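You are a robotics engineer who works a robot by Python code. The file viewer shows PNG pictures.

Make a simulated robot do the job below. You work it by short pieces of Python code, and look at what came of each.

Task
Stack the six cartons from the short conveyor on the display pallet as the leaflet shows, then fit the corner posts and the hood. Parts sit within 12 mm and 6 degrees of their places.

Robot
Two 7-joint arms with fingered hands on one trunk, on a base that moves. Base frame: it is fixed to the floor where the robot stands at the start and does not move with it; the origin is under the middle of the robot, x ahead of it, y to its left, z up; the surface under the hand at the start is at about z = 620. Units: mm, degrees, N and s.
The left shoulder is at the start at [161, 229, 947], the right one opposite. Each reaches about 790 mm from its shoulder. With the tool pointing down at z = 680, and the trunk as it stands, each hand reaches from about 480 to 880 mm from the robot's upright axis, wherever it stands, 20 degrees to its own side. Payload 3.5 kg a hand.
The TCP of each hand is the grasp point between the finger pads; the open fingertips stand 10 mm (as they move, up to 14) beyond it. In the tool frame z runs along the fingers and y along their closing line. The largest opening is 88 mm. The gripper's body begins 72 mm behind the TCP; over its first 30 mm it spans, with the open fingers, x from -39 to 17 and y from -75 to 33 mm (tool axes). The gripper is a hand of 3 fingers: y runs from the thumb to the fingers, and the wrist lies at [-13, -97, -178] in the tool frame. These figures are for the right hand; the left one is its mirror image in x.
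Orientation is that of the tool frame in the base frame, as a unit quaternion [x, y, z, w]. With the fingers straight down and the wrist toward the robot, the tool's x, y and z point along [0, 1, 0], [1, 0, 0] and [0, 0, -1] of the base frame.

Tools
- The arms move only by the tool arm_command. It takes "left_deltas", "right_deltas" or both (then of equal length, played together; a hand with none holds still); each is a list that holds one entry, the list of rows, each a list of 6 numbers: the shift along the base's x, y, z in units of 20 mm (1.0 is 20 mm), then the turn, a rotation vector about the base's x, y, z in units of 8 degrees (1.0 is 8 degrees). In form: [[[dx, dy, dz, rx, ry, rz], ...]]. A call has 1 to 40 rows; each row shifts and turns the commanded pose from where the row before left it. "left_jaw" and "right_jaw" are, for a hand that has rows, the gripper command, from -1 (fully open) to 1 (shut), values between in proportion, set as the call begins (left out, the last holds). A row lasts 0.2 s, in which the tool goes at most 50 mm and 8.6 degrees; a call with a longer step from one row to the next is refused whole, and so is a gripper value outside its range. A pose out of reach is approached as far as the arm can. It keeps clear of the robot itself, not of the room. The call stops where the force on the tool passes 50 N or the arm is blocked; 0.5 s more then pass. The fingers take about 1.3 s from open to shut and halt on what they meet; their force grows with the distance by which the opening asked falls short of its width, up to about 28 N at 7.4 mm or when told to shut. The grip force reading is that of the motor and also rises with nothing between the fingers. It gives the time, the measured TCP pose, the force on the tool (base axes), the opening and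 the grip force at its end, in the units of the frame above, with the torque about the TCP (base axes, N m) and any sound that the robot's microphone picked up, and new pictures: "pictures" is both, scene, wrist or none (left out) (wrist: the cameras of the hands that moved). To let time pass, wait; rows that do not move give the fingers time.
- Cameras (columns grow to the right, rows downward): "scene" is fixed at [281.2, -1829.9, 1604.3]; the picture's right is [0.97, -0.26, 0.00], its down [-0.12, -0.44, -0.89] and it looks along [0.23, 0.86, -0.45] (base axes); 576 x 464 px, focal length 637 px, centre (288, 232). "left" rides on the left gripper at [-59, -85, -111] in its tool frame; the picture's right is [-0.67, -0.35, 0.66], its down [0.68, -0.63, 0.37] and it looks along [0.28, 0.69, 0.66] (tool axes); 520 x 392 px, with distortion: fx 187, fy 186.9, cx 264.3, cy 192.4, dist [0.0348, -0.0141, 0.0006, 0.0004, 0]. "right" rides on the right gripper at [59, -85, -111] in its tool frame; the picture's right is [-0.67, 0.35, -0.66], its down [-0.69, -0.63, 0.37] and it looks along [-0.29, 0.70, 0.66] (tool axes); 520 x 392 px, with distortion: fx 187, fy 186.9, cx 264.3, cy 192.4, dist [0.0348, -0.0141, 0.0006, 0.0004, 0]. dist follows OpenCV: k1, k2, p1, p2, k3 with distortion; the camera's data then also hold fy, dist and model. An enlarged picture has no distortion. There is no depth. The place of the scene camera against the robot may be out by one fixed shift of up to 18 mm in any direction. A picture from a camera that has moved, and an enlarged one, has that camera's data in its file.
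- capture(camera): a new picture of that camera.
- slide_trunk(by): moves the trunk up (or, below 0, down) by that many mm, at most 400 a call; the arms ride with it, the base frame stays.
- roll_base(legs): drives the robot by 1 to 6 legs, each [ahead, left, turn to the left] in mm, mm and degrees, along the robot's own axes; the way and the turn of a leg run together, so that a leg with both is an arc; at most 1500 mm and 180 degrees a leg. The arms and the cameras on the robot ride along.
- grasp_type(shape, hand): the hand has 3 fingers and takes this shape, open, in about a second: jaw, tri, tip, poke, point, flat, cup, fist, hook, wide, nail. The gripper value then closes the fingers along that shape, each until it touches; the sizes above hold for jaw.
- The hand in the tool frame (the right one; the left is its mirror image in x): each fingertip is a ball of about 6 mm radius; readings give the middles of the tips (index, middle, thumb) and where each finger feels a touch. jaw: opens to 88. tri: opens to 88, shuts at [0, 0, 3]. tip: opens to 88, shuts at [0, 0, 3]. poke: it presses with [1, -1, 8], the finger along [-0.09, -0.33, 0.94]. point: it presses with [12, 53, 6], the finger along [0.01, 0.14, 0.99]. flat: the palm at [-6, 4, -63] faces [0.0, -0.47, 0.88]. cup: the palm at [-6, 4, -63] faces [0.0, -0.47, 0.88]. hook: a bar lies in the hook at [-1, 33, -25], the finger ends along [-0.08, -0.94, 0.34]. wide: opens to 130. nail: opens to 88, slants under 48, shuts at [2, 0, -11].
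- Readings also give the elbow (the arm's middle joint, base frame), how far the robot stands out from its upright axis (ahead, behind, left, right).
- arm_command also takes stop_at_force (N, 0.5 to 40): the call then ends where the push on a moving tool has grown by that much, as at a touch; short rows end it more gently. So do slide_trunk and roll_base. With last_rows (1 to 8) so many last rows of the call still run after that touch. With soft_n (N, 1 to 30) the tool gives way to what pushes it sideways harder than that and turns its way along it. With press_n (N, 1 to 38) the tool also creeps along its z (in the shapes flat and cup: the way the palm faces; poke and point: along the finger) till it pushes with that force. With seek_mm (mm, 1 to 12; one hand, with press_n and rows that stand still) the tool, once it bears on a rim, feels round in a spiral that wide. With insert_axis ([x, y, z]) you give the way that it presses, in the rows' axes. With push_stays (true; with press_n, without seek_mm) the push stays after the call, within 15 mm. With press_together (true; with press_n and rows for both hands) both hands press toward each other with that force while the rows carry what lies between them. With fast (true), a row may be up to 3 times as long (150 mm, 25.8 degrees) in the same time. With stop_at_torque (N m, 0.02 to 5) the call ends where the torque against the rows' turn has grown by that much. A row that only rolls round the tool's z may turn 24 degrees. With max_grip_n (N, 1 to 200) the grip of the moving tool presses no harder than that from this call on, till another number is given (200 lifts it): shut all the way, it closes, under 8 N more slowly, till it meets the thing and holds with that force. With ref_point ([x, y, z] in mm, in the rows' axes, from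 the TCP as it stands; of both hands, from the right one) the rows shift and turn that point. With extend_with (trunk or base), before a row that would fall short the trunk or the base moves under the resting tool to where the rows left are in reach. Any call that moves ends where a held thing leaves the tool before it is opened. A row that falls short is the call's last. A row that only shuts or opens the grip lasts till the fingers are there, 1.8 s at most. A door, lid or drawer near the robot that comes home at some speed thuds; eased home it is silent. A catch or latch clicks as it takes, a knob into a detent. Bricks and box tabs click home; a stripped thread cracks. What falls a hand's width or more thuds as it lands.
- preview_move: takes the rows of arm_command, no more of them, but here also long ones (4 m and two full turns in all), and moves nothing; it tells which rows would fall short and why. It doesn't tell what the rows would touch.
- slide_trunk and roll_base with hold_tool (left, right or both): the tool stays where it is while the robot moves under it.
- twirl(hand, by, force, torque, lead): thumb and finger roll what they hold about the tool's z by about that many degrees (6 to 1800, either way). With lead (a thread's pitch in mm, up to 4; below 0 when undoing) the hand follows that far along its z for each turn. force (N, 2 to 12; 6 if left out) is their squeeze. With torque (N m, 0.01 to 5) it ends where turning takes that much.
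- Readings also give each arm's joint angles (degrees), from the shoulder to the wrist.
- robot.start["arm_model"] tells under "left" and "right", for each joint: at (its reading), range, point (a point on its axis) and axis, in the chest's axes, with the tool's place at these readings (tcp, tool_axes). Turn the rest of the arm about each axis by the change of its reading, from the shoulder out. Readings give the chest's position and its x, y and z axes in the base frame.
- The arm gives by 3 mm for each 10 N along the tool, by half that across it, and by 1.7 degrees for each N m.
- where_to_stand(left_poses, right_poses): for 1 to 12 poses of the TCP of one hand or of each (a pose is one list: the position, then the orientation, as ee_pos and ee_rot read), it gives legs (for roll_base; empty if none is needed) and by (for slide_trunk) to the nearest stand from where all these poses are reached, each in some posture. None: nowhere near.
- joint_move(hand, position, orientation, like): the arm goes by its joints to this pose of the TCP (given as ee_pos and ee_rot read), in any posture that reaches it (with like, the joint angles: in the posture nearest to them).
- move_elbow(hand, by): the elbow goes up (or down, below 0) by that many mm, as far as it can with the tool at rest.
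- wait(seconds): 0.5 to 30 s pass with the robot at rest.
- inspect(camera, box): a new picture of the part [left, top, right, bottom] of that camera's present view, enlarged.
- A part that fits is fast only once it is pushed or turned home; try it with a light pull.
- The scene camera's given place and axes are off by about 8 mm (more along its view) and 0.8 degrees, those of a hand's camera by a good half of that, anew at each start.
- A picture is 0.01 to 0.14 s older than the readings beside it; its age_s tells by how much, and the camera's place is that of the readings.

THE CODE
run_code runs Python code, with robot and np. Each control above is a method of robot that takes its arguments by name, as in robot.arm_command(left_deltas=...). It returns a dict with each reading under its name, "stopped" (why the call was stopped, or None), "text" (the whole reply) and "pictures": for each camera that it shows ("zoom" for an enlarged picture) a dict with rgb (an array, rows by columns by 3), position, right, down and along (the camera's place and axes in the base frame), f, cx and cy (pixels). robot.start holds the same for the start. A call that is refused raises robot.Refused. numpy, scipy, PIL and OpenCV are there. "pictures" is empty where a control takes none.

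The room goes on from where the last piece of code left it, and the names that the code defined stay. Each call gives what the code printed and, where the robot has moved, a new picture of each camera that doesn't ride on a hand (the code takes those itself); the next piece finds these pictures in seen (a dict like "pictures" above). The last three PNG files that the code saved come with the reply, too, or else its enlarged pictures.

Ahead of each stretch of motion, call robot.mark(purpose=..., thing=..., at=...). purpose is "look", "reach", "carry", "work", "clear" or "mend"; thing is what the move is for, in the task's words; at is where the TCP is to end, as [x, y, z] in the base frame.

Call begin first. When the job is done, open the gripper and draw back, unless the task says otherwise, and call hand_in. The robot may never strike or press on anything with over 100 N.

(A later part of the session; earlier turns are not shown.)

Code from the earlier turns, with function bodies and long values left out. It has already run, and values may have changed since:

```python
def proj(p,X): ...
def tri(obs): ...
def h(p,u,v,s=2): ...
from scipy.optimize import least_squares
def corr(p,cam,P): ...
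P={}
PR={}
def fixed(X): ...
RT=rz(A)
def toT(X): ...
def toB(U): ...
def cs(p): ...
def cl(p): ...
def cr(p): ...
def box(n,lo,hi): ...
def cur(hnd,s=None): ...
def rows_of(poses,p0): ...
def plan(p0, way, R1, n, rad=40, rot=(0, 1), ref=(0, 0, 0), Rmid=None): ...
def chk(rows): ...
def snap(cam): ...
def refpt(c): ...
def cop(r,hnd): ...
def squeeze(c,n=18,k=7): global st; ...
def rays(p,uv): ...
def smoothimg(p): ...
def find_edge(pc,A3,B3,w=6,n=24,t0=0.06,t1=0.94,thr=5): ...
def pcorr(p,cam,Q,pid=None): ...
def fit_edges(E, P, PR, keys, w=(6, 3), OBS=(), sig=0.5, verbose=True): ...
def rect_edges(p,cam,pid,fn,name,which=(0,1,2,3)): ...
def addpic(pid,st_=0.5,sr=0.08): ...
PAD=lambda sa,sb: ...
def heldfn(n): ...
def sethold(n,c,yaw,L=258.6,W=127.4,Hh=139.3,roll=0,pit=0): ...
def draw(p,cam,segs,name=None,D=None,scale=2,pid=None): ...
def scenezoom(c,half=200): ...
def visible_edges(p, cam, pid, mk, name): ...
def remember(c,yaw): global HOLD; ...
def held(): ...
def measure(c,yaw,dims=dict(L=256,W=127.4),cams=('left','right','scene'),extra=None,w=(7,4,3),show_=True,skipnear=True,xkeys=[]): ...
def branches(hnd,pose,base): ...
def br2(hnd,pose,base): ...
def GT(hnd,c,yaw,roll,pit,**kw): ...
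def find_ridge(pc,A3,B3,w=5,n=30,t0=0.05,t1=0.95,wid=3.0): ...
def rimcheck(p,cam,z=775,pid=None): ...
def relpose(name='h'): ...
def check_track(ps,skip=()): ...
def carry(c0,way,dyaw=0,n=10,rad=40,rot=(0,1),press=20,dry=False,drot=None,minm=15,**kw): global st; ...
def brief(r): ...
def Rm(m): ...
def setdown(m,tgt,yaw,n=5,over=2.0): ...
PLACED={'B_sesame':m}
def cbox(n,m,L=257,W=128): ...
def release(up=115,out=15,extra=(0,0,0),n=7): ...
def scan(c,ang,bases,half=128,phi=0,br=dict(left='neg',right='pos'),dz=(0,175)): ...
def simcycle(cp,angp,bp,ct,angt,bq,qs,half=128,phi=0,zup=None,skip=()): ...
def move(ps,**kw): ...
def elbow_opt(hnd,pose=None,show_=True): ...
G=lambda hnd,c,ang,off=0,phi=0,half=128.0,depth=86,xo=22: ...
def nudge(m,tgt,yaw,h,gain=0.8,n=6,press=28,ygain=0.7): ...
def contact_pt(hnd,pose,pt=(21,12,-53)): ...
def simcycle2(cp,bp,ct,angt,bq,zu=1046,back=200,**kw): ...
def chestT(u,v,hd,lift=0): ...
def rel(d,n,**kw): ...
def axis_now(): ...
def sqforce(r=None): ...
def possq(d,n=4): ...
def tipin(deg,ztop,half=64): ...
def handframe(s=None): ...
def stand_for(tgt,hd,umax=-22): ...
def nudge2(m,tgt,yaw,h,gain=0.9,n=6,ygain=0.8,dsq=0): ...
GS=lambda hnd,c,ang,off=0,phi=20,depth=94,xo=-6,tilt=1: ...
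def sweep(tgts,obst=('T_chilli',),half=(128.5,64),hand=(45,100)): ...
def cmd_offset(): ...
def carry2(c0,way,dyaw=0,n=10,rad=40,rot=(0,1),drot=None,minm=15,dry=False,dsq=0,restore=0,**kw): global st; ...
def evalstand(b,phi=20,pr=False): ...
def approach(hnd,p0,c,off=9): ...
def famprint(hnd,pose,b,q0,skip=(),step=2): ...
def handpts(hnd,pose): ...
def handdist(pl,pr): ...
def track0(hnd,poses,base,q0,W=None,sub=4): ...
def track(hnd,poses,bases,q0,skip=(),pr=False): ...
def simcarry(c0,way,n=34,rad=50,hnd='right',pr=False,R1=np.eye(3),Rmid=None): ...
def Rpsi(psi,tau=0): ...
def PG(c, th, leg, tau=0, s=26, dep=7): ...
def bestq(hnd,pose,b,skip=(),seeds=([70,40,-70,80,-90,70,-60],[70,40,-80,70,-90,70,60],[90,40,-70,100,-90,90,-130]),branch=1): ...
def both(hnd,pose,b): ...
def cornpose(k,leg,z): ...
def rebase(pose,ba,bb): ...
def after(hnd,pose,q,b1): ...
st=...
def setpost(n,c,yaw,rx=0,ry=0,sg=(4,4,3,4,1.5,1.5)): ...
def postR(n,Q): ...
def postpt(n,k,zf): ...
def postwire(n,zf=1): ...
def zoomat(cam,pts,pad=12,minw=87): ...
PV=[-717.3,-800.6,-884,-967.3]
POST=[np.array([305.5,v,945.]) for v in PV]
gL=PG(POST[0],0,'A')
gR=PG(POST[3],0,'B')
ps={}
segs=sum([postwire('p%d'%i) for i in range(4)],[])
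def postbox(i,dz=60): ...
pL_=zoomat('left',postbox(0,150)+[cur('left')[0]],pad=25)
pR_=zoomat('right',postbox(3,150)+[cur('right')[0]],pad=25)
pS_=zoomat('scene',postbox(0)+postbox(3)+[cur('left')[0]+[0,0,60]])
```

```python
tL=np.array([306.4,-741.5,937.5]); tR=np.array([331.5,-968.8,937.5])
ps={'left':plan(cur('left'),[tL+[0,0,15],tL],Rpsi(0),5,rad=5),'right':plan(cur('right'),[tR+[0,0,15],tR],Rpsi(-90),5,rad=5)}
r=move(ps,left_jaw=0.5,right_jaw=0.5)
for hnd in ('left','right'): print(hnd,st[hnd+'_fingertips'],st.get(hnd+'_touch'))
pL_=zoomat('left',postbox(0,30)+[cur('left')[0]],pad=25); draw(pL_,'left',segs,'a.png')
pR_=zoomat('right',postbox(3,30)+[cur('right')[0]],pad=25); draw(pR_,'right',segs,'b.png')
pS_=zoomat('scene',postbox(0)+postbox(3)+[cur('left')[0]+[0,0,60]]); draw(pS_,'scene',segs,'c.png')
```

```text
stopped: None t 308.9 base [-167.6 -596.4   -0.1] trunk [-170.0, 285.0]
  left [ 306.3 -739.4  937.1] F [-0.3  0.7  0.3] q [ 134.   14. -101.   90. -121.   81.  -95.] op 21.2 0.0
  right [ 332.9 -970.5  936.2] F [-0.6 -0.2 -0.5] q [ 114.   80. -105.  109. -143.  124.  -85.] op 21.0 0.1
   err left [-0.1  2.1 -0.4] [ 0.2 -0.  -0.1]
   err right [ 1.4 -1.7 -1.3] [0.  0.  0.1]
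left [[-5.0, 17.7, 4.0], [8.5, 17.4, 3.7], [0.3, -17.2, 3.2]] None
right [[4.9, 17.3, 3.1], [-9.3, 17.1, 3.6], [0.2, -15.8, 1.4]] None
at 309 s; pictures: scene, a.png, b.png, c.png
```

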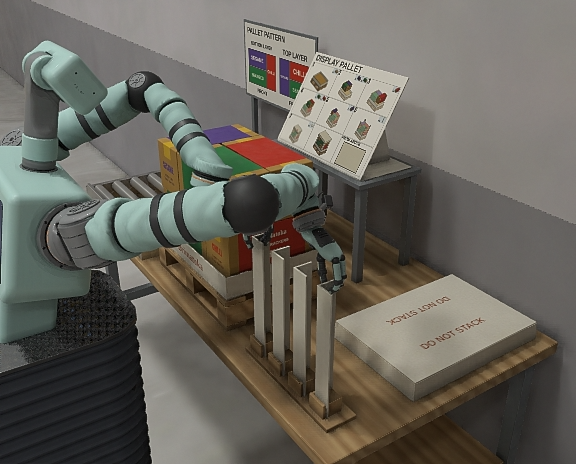

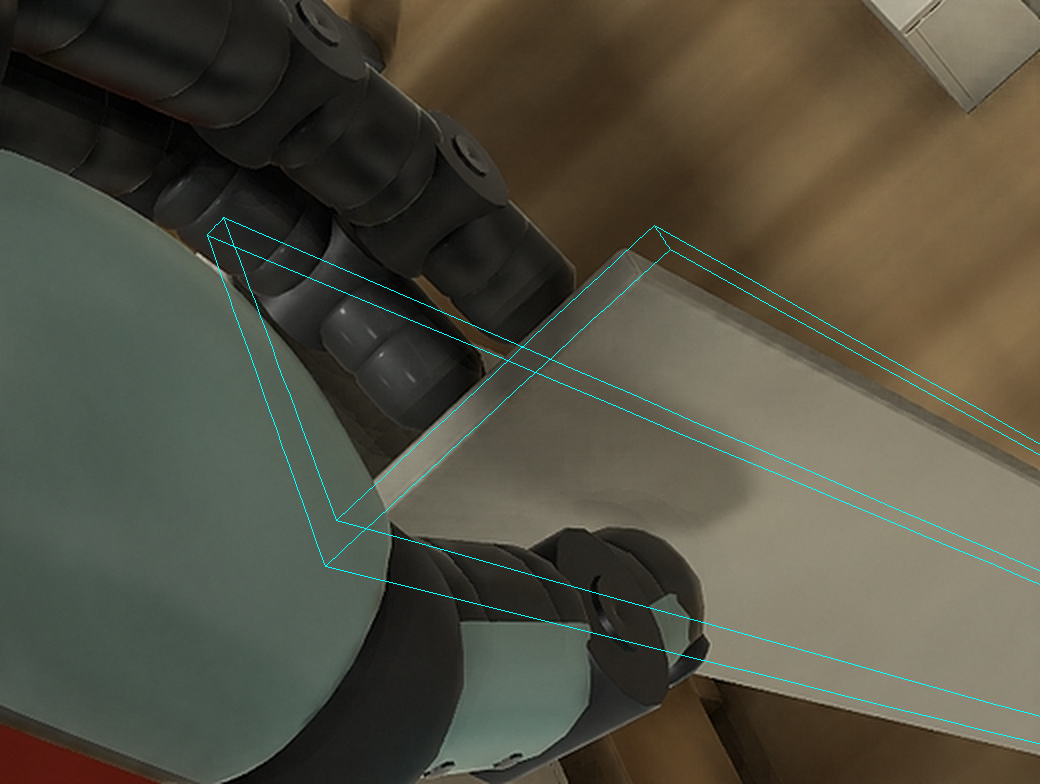

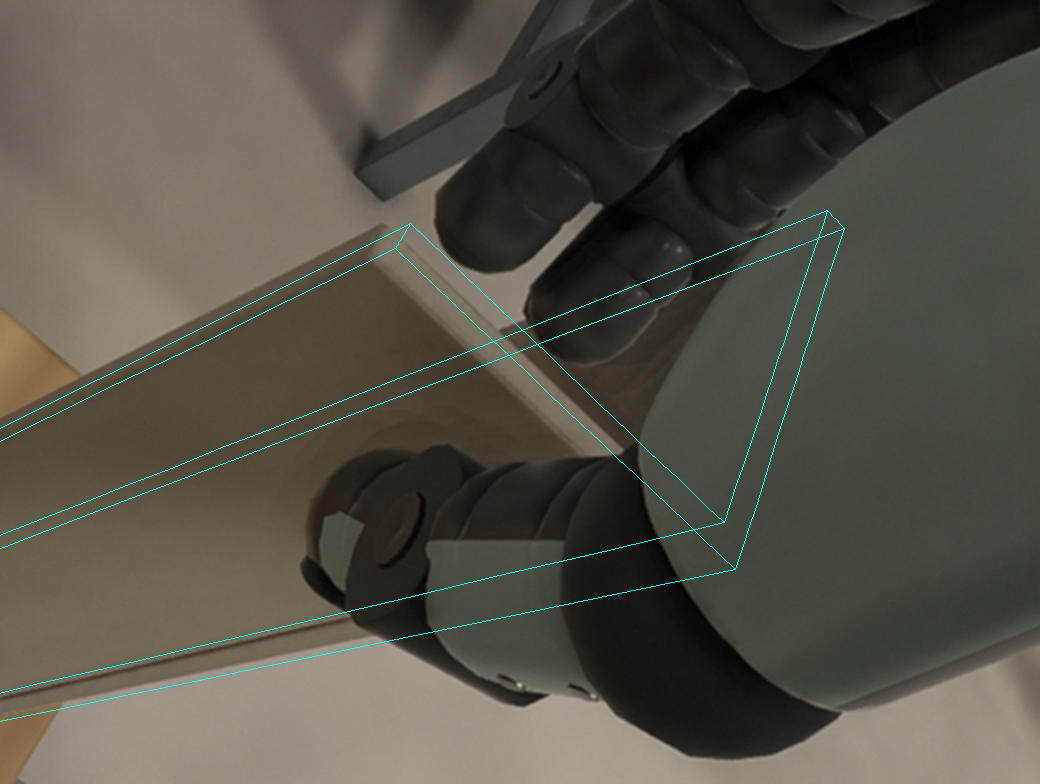

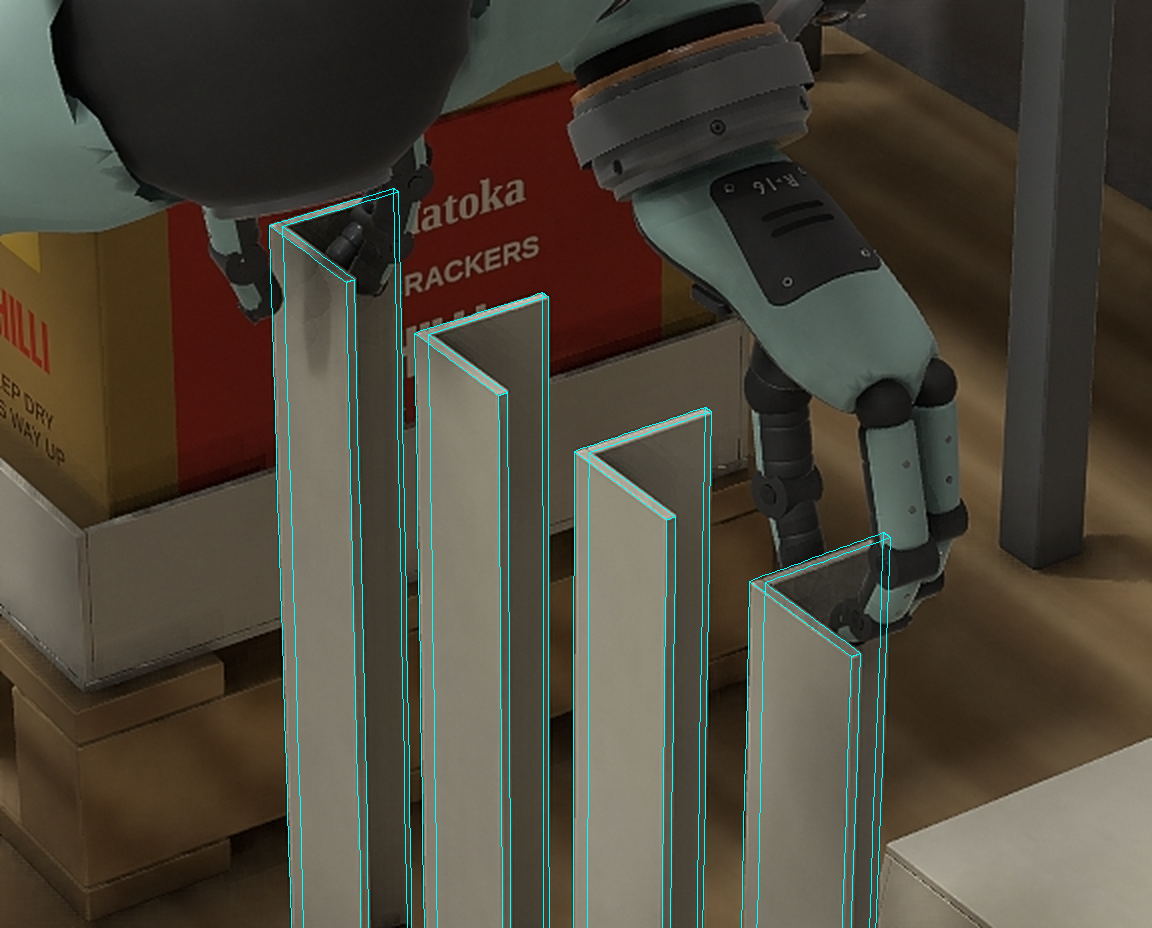

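```python
pl,Rl=cur('left'); pr_,Rr=cur('right')
ps={'left':[(pl+[0.3,0,0],Rl)]*4,'right':[(pr_+[0,2.3,0.5],Rr)]*4}
r=move(ps,left_jaw=1,right_jaw=1)
for hnd in ('left','right'): print(hnd,st[hnd+'_fingertips'],st.get(hnd+'_touch'),st[hnd+'_grip_force'])
pL_=zoomat('left',postbox(0,250)+[cur('left')[0]],pad=25); draw(pL_,'left',segs,'a.png')
pR_=zoomat('right',postbox(3,250)+[cur('right')[0]],pad=25); draw(pR_,'right',segs,'b.png')
pS_=zoomat('scene',postbox(0,310)+postbox(3,310)+[cur('left')[0]+[0,0,20]]); draw(pS_,'scene',segs,'c.png')
```

```text
stopped: None t 310.1 base [-167.6 -596.4   -0.1] trunk [-170.0, 285.0]
  left [ 305.9 -741.2  934.9] F [ 0.7 -0.  -0.4] q [ 133.   14. -101.   90. -121.   81.  -95.] op 0.0 28.0
  right [ 333.4 -968.9  938.3] F [0.3 1.2 0.4] q [ 114.   79. -104.  108. -143.  124.  -85.] op 0.0 27.8
  * left_mean force [-0.04, -0.33, 0.03]
  * left_touch [[-3.1, 0.1, 3.9], [9.0, -0.5, 2.8], [0.8, -3.7, 3.2]]
  * right_mean force [0.24, 0.01, 0.38]
  * right_touch [[5.3, -1.1, 3.5], [-9.3, -1.1, 4.5], [-0.4, -4.7, 2.2]]
   err left [-0.7 -1.8 -2.2] [0. 0. 0.]
   err right [ 0.6 -0.7  1.6] [0. 0. 0.]
left [[-3.1, 3.5, 4.2], [9.0, 3.5, 2.8], [0.1, -8.6, 3.1]] [[-3.1, 0.1, 3.9], [9.0, -0.5, 2.8], [0.8, -3.7, 3.2]] 28.0
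right [[4.9, 2.6, 3.8], [-9.3, 4.0, 3.8], [-0.4, -9.3, 3.0]] [[5.3, -1.1, 3.5], [-9.3, -1.1, 4.5], [-0.4, -4.7, 2.2]] 27.8
at 310 s; pictures: scene, a.png, b.png, c.png
```

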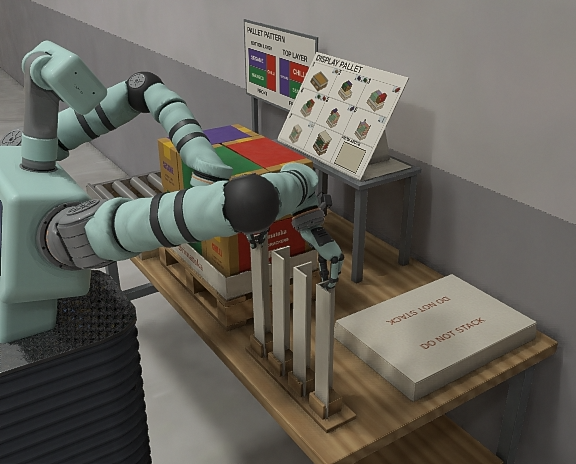

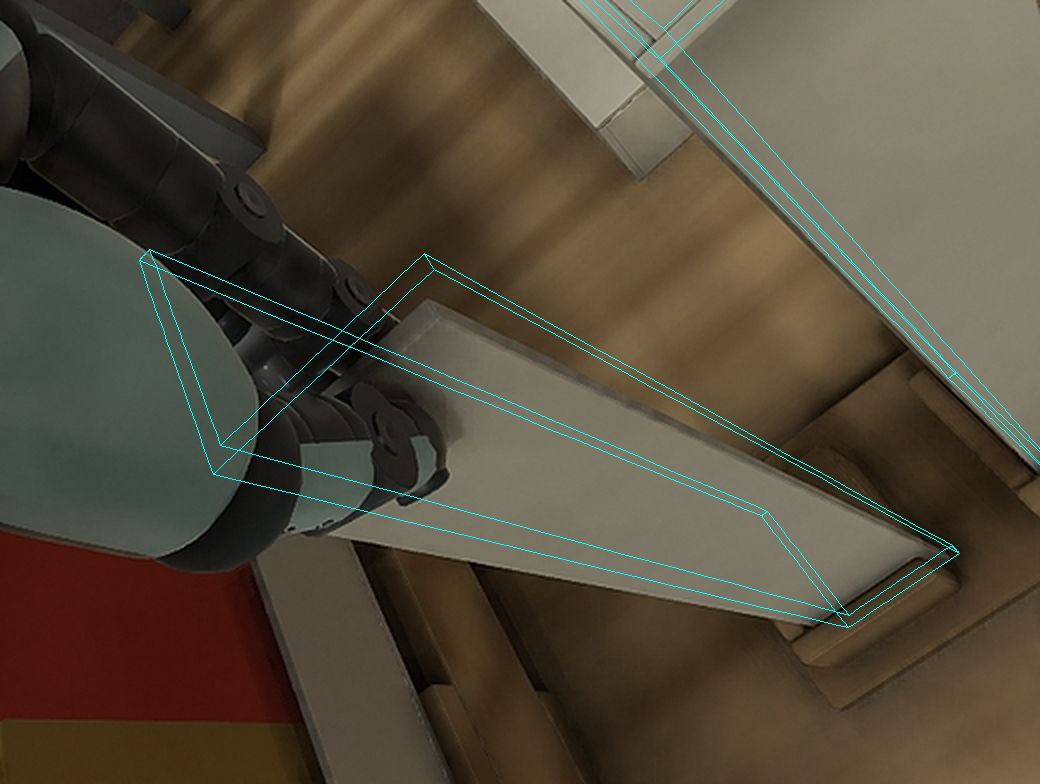

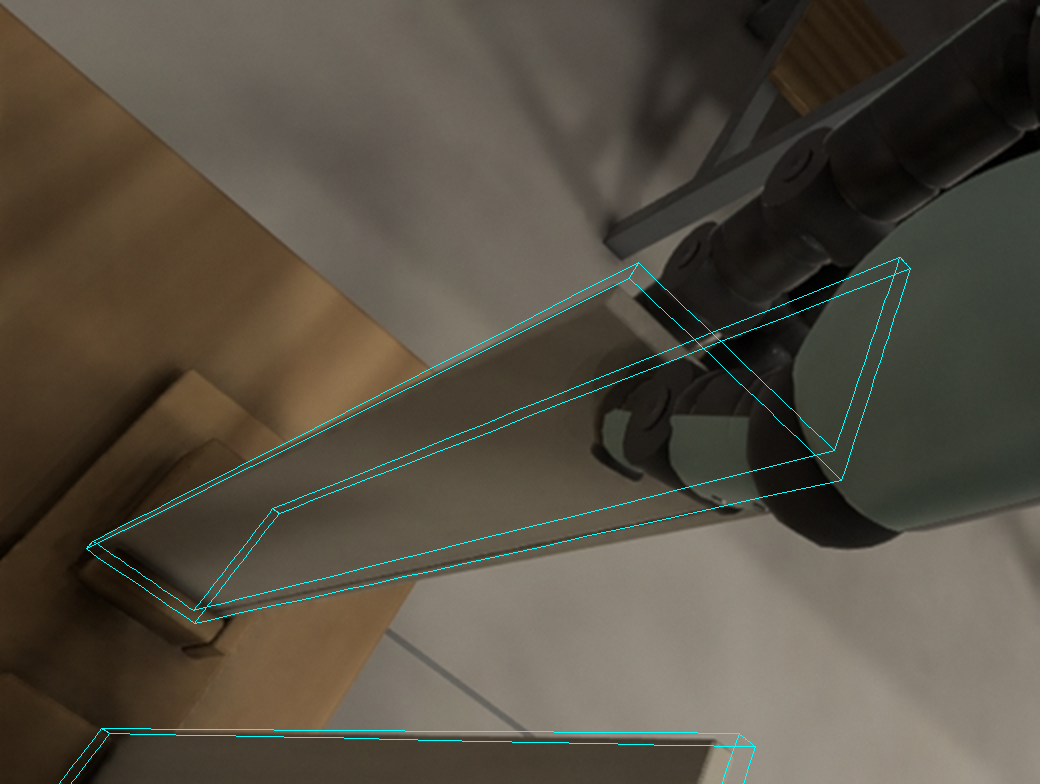

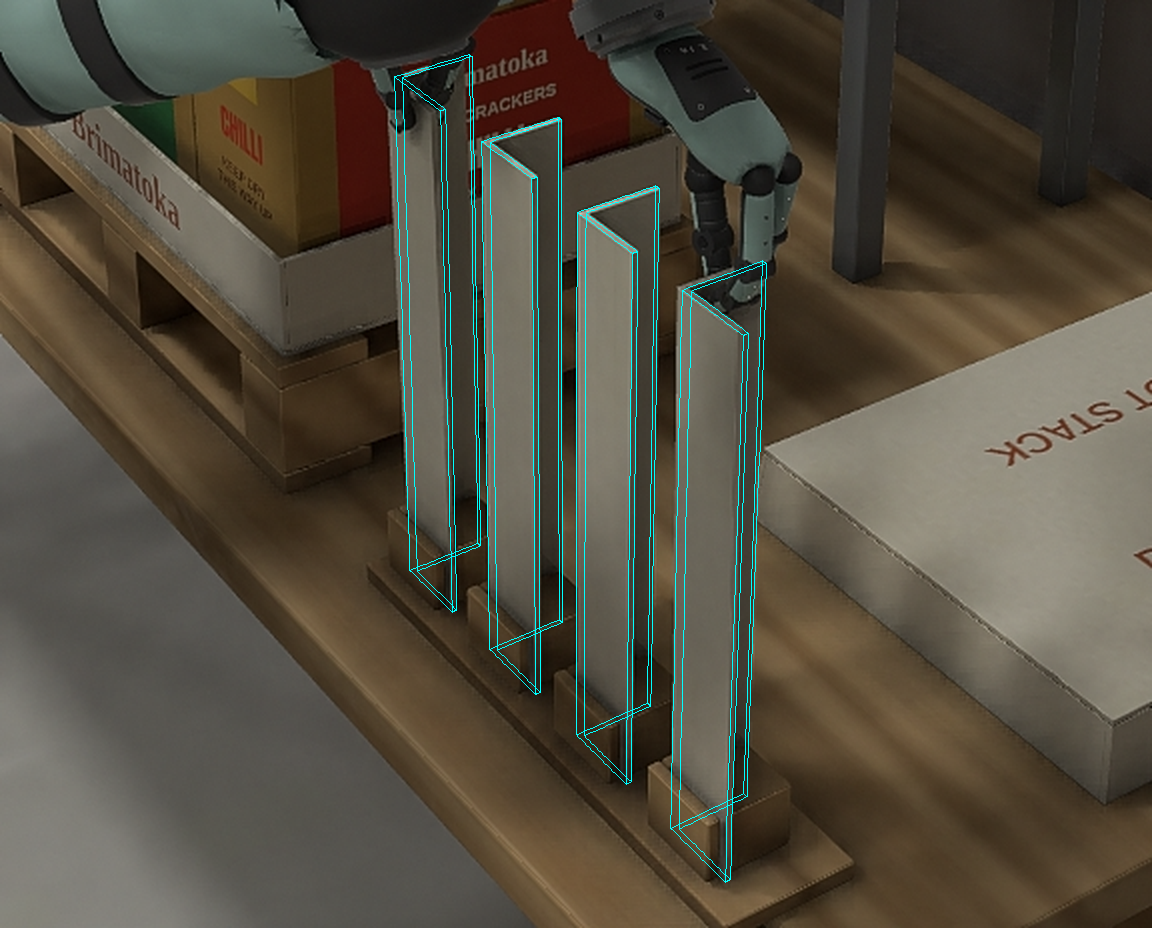

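```python
ps={}
zs=[4,11,20,30,42,58,78,100,122,142,156,163]
for hnd in ('left','right'):
    p,R=cur(hnd); ps[hnd]=[(p+[0,0,z],R) for z in zs]
check_track(ps,skip=('post0','post3'))
robot.mark(purpose='carry',thing='first two corner posts to the back corners',at=toB(cornpose('BL','A',1045)[0]).tolist())
r=move(ps)
for hnd in ('left','right'): print(hnd,st[hnd+'_fingertips'],st.get(hnd+'_touch'),st[hnd+'_grip_force'])
cL=POST[0]+[-3,2,163]; cR=POST[3]+[0,4,163]
setpost('L',cL,0); setpost('R',cR,0); segs=postwire('L')+postwire('R')
def pb(c): return [c+[45,0,0],c,c+[0,-45,0],c+[0,-45,-315],c+[45,0,-315],c+[0,0,-315]]
pL_=zoomat('left',pb(cL),pad=10); draw(pL_,'left',segs,'a.png')
pR_=zoomat('right',pb(cR),pad=10); draw(pR_,'right',segs,'b.png')
pS_=zoomat('scene',pb(cL)+pb(cR)); draw(pS_,'scene',segs,'c.png')
```

```text
track left [ 147.   21.  -95.   80. -107.   91. -119.] {'err': np.float64(0.1), 'margin': 23, 'self': 51, 'env': (120, 'post1', 8)}
 track right [ 142.   79. -114.   98. -144.  143. -113.] {'err': np.float64(0.1), 'margin': 20, 'self': 155, 'env': (91, 'post2', 8)}
stopped: None t 313.1 base [-167.6 -596.4   -0.1] trunk [-170.0, 285.0]
  left [ 305.1 -741.9 1100.8] F [0.4 0.9 0. ] q [ 148.   20.  -95.   79. -107.   91. -118.] op 0.0 28.1
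  right [ 334.5 -966.5 1100.8] F [-0.4 -0.9 -1.2] q [ 143.   78. -117.   98. -140.  140. -110.] op 0.0 27.9
  * left_touch [[-4.7, 0.3, 3.0], [9.3, 0.8, 2.9], [0.0, -3.5, 2.4]]
  * right_touch [[5.0, 0.6, 2.9], [-9.2, 0.8, 2.9], [0.7, -3.2, 1.6]]
   err left [-0.8 -0.8  2.9] [0.  0.2 0.3]
   err right [ 1.1  2.4 -0.5] [0. 0. 0.]
left [[-5.0, 4.2, 2.8], [9.4, 4.1, 3.2], [0.2, -6.8, 2.2]] [[-4.7, 0.3, 3.0], [9.3, 0.8, 2.9], [0.0, -3.5, 2.4]] 28.1
right [[5.5, 3.8, 2.8], [-9.9, 4.1, 2.5], [0.9, -5.6, 1.9]] [[5.0, 0.6, 2.9], [-9.2, 0.8, 2.9], [0.7, -3.2, 1.6]] 27.9
at 313 s; pictures: scene, a.png, b.png, c.png
```

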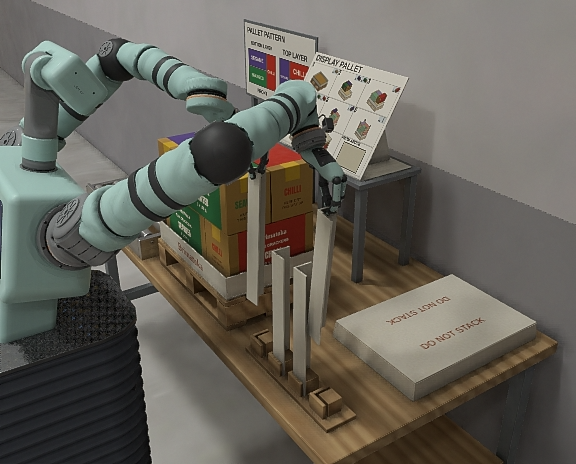

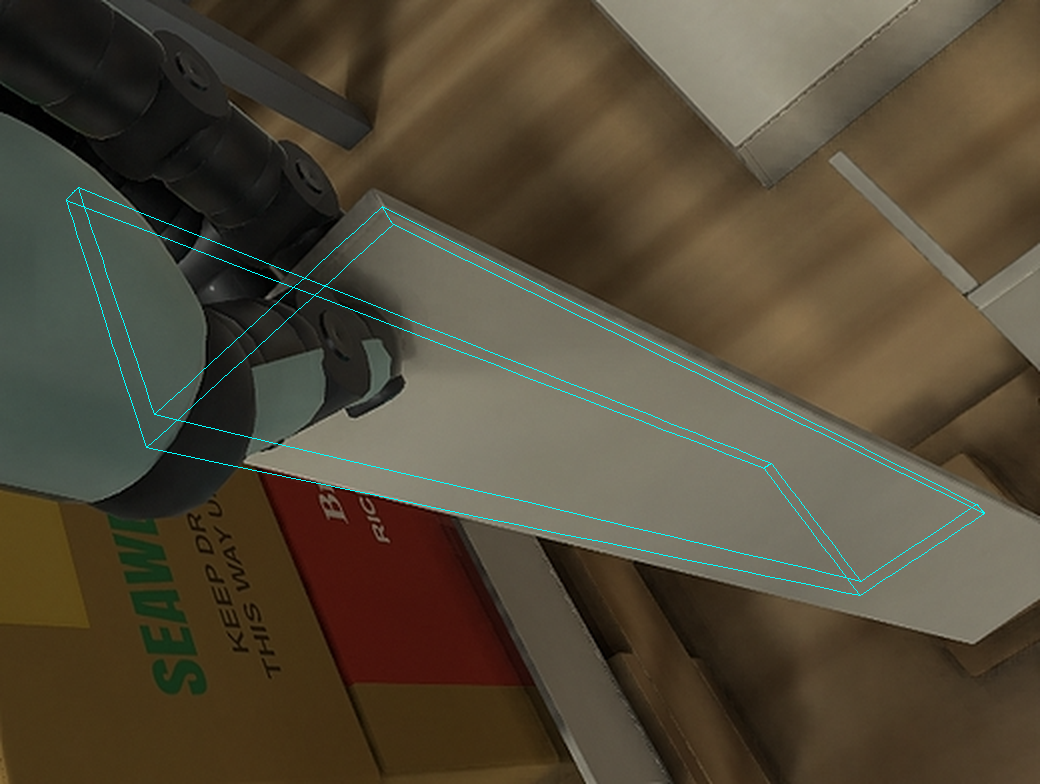

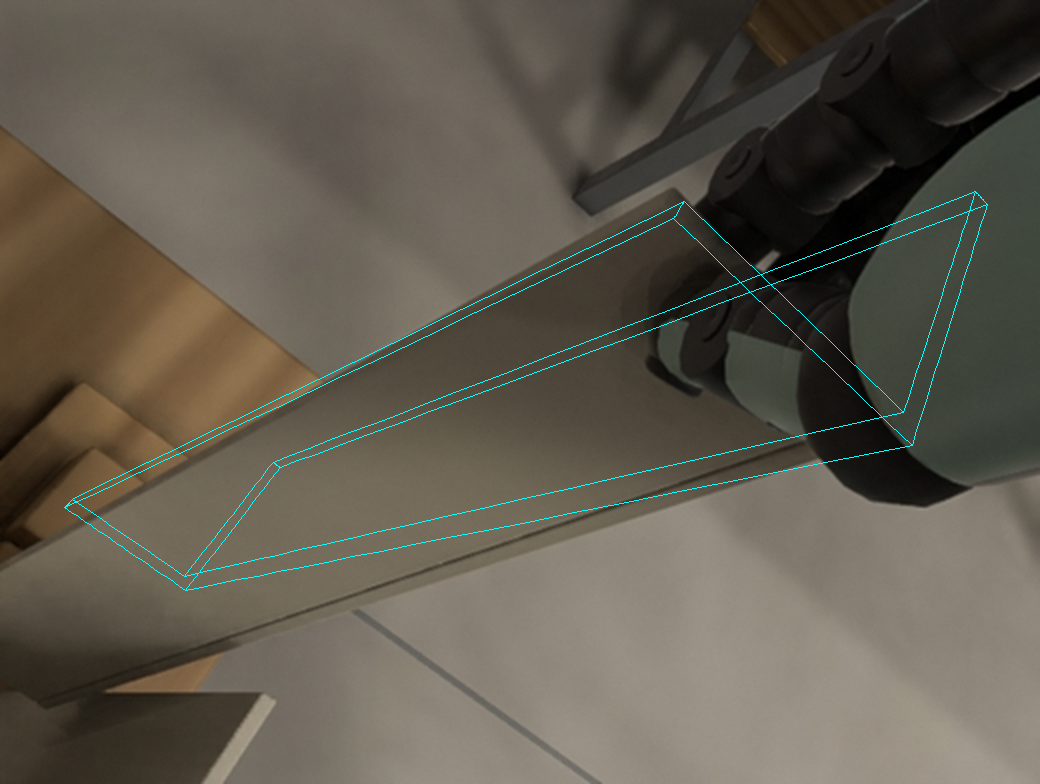

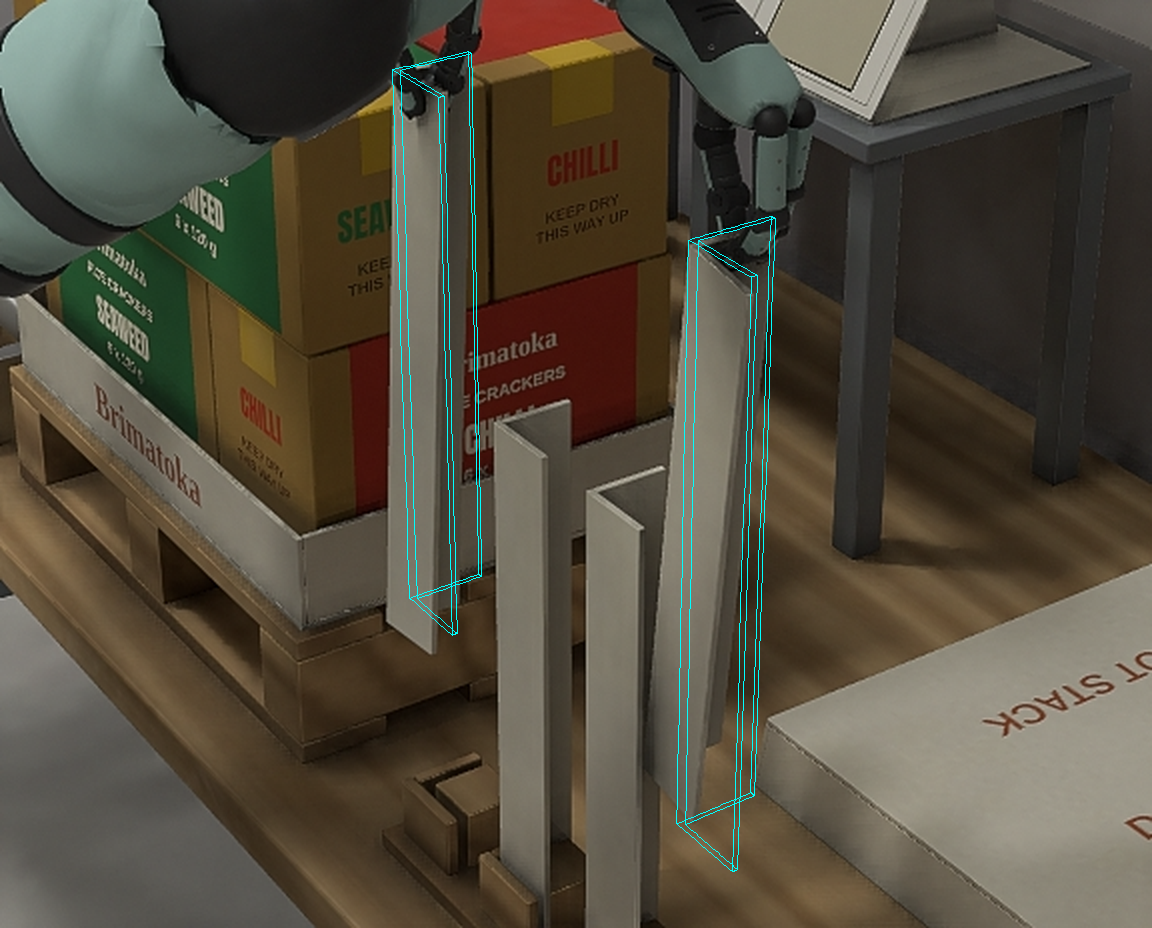

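```python
def post_edges(n,p,cam,pid,zr=(0.08,0.97),top=True,bot=True):
    o=corr(p,cam,P)['position']; Rb=RT@postR(n,P); loc=Rb.T@(o-postpt(n,0,0)(P)); S,T=P['pS'],P['pT']
    xy=np.array([(0,0),(0,-S),(T,-S),(T,-T),(S,-T),(S,0)]); d=xy-loc[:2]; c=d.mean(0); ang=np.arctan2(c[0]*d[:,1]-c[1]*d[:,0],d@c)
    ks={int(ang.argmin()),int(ang.argmax())}
    if loc[0]<-0.25*abs(loc[1]) and loc[1]>0.25*abs(loc[0]): ks.add(0)
    E=[(p,cam,pid,postpt(n,k,zr[0]),postpt(n,k,zr[1]),f'{cam}v{k}') for k in ks]
    if bot:
        if loc[0]<-0.25*abs(loc[1]+20): E.append((p,cam,pid,postpt(n,0,1),postpt(n,1,1),cam+'bA'))
        if loc[1]>0.25*abs(loc[0]-20): E.append((p,cam,pid,postpt(n,0,1),postpt(n,5,1),cam+'bB'))
        if loc[1]<0 and loc[0]>0: E+=[(p,cam,pid,postpt(n,3,1),postpt(n,4,1),cam+'bBi'),(p,cam,pid,postpt(n,3,1),postpt(n,2,1),cam+'bAi')]
    return E
def pbox(n,z0=0,z1=1): return [toT(postpt(n,k,z)(P)) for k in (0,1,5) for z in (z0,z1)]
P['pH']=315.
setpost('L',cL+[1.5,-1,2],0,0,3.8); setpost('R',cR+[0,-2,0],0,8,0)
segs=postwire('L')+postwire('R')
pL_=zoomat('left',pbox('L'),pad=8); draw(pL_,'left',segs,'a.png')
pR_=zoomat('right',pbox('R'),pad=8); draw(pR_,'right',segs,'b.png')
pS_=zoomat('scene',pbox('L')+pbox('R')); draw(pS_,'scene',segs,'c.png')
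```

```text
at 313 s; pictures: a.png, b.png, c.png
```

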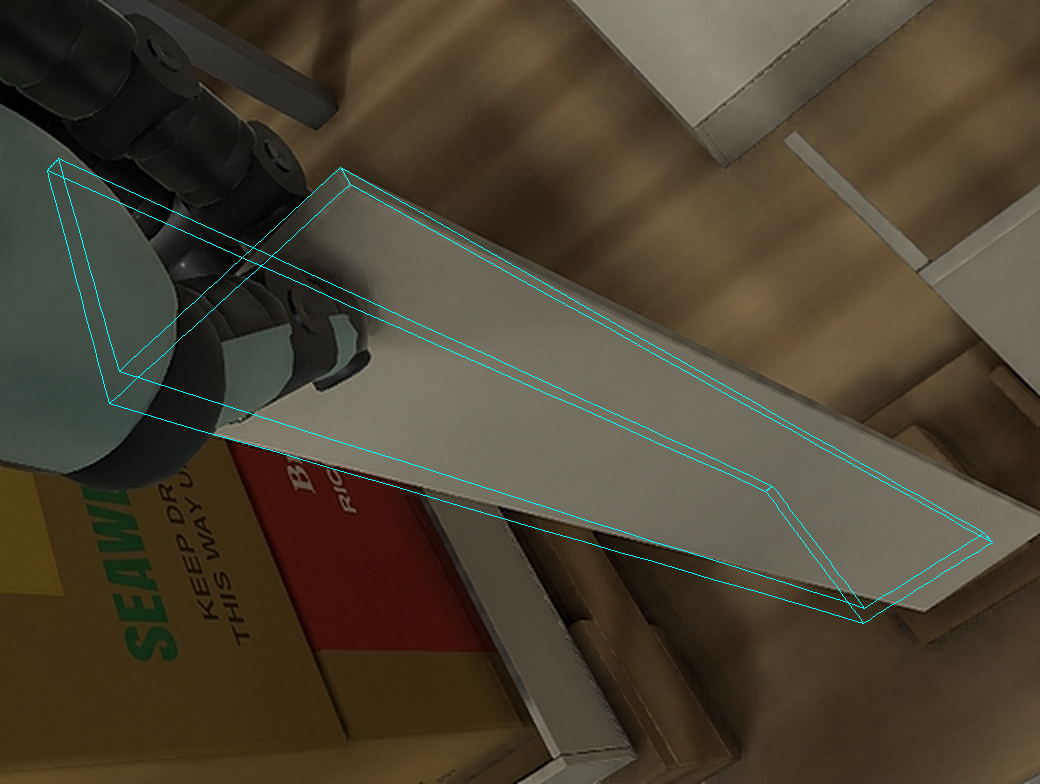

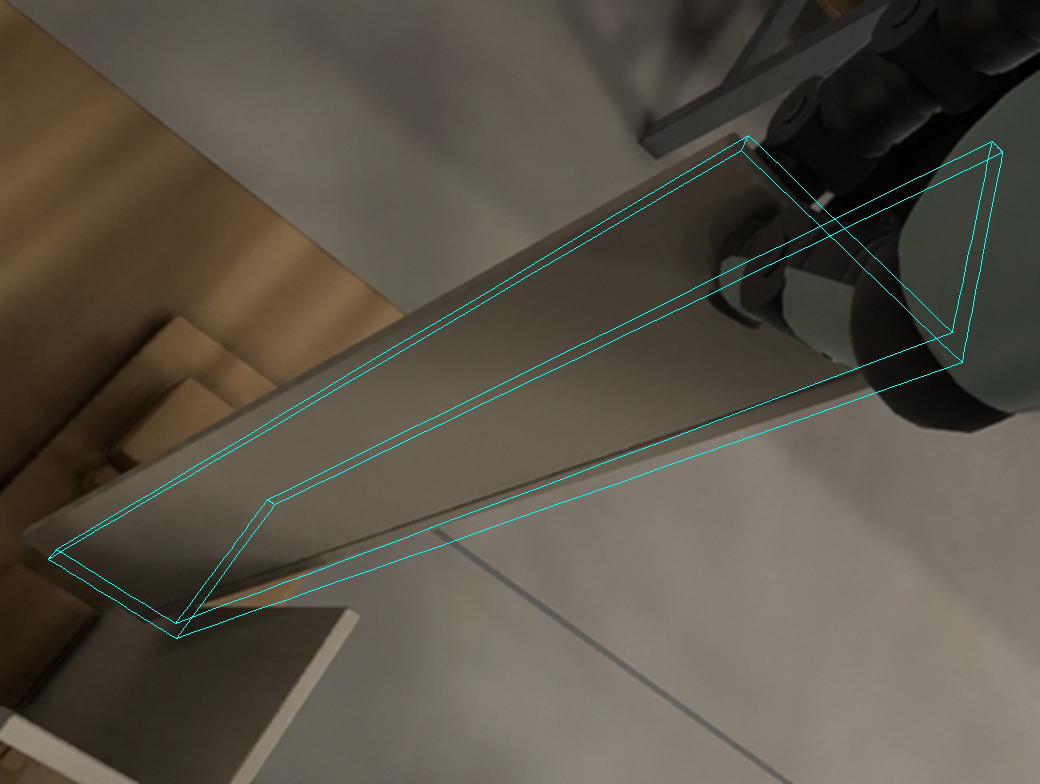

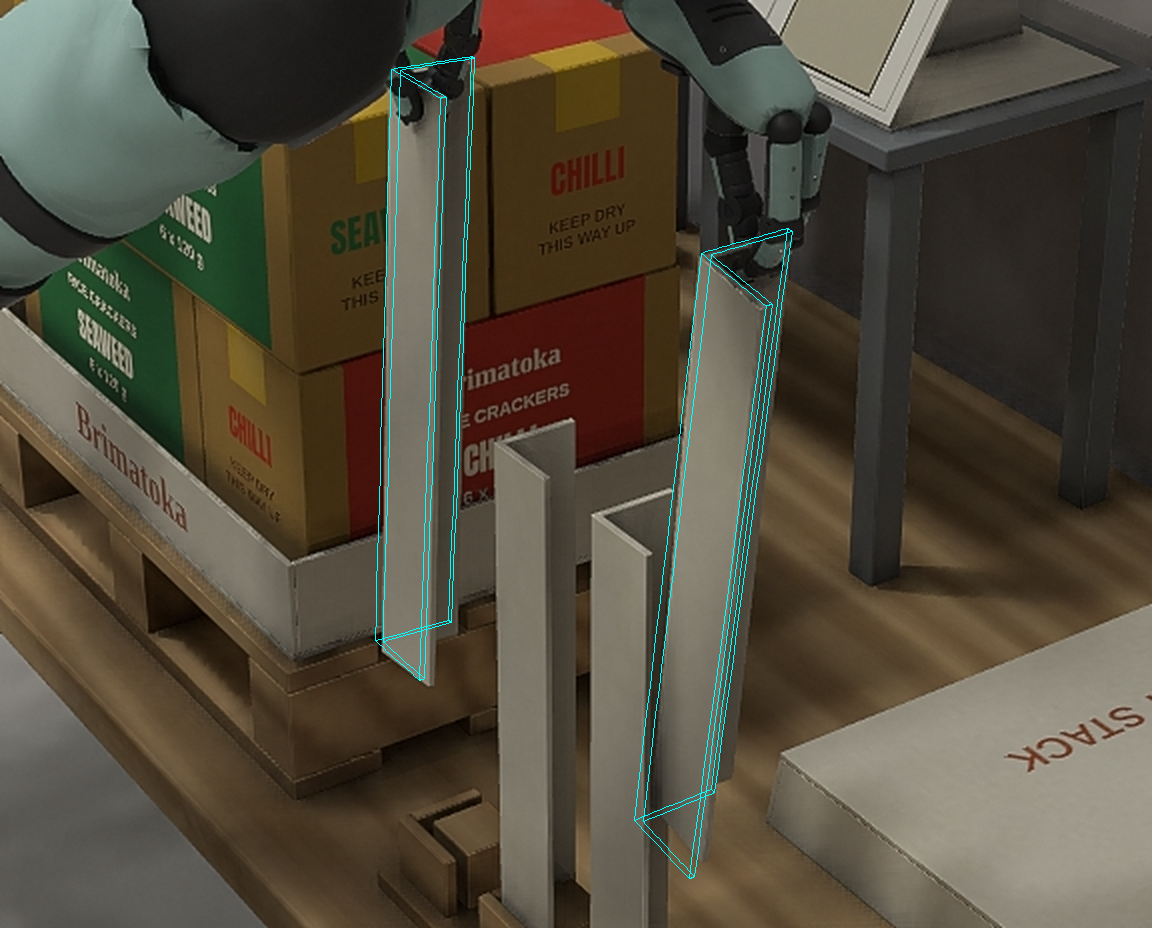

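```python
def fitpts(n,obs,extra=[]):
    keys=[n+'_'+k for k in ('u','v','w','yaw','rx','ry')]+extra
    def res(x):
        Q=dict(P); Q.update(zip(keys,x)); out=[]
        for p,cam,k,z,u,v in obs: out+=list((proj(corr(p,cam,P),postpt(n,k,z)(Q))[0]-(u/2,v/2))/(1.0 if cam!='scene' else 1.5))
        return np.array(out+[(Q[k]-PR[k][0])/(PR[k][1]*2) for k in keys])
    s=least_squares(res,[P[k] for k in keys]); P.update(zip(keys,s.x)); print(dict(zip(keys,s.x.round(1))),'rms',np.sqrt((s.fun**2).mean()).round(2))
fitpts('L',[(pL_,'left',2,0,339,168),(pL_,'left',0,1,923,611),(pL_,'left',1,1,1043,530),(pS_,'scene',0,0,392,70),(pS_,'scene',0,1,384,655),(pS_,'scene',1,1,429,686),(pS_,'scene',4,1,457,632)],['pH'])
fitpts('R',[(pR_,'right',4,0,737,131),(pR_,'right',5,1,22,536),(pR_,'right',0,1,158,627),(pS_,'scene',0,0,702,256),(pS_,'scene',1,0,764,308),(pS_,'scene',1,1,701,866),(pS_,'scene',4,1,733,778)],['pH'])
segs=postwire('L')+postwire('R')
draw(pL_,'left',segs,'a.png'); draw(pR_,'right',segs,'b.png'); draw(pS_,'scene',segs,'c.png')
for n in 'LR': print(n,[toT(postpt(n,k,1)(P)).round(1) for k in (0,1,5)])
```

```text
{'L_u': np.float64(302.3), 'L_v': np.float64(-716.5), 'L_w': np.float64(1108.9), 'L_yaw': np.float64(1.4), 'L_rx': np.float64(-2.7), 'L_ry': np.float64(4.5), 'pH': np.float64(312.2)} rms 1.08
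{'R_u': np.float64(307.0), 'R_v': np.float64(-964.0), 'R_w': np.float64(1106.2), 'R_yaw': np.float64(-1.5), 'R_rx': np.float64(8.0), 'R_ry': np.float64(-1.4), 'pH': np.float64(308.6)} rms 0.84
L [array([ 278.1, -731.2,  801.6]), array([ 279.3, -776.1,  803.7]), array([ 322.9, -730.2,  798.1])]
R [array([ 314.7, -921.1,  800.8]), array([ 313.6, -965.6,  794.5]), array([ 359.6, -922.3,  801.7])]
at 313 s; pictures: a.png, b.png, c.png
```

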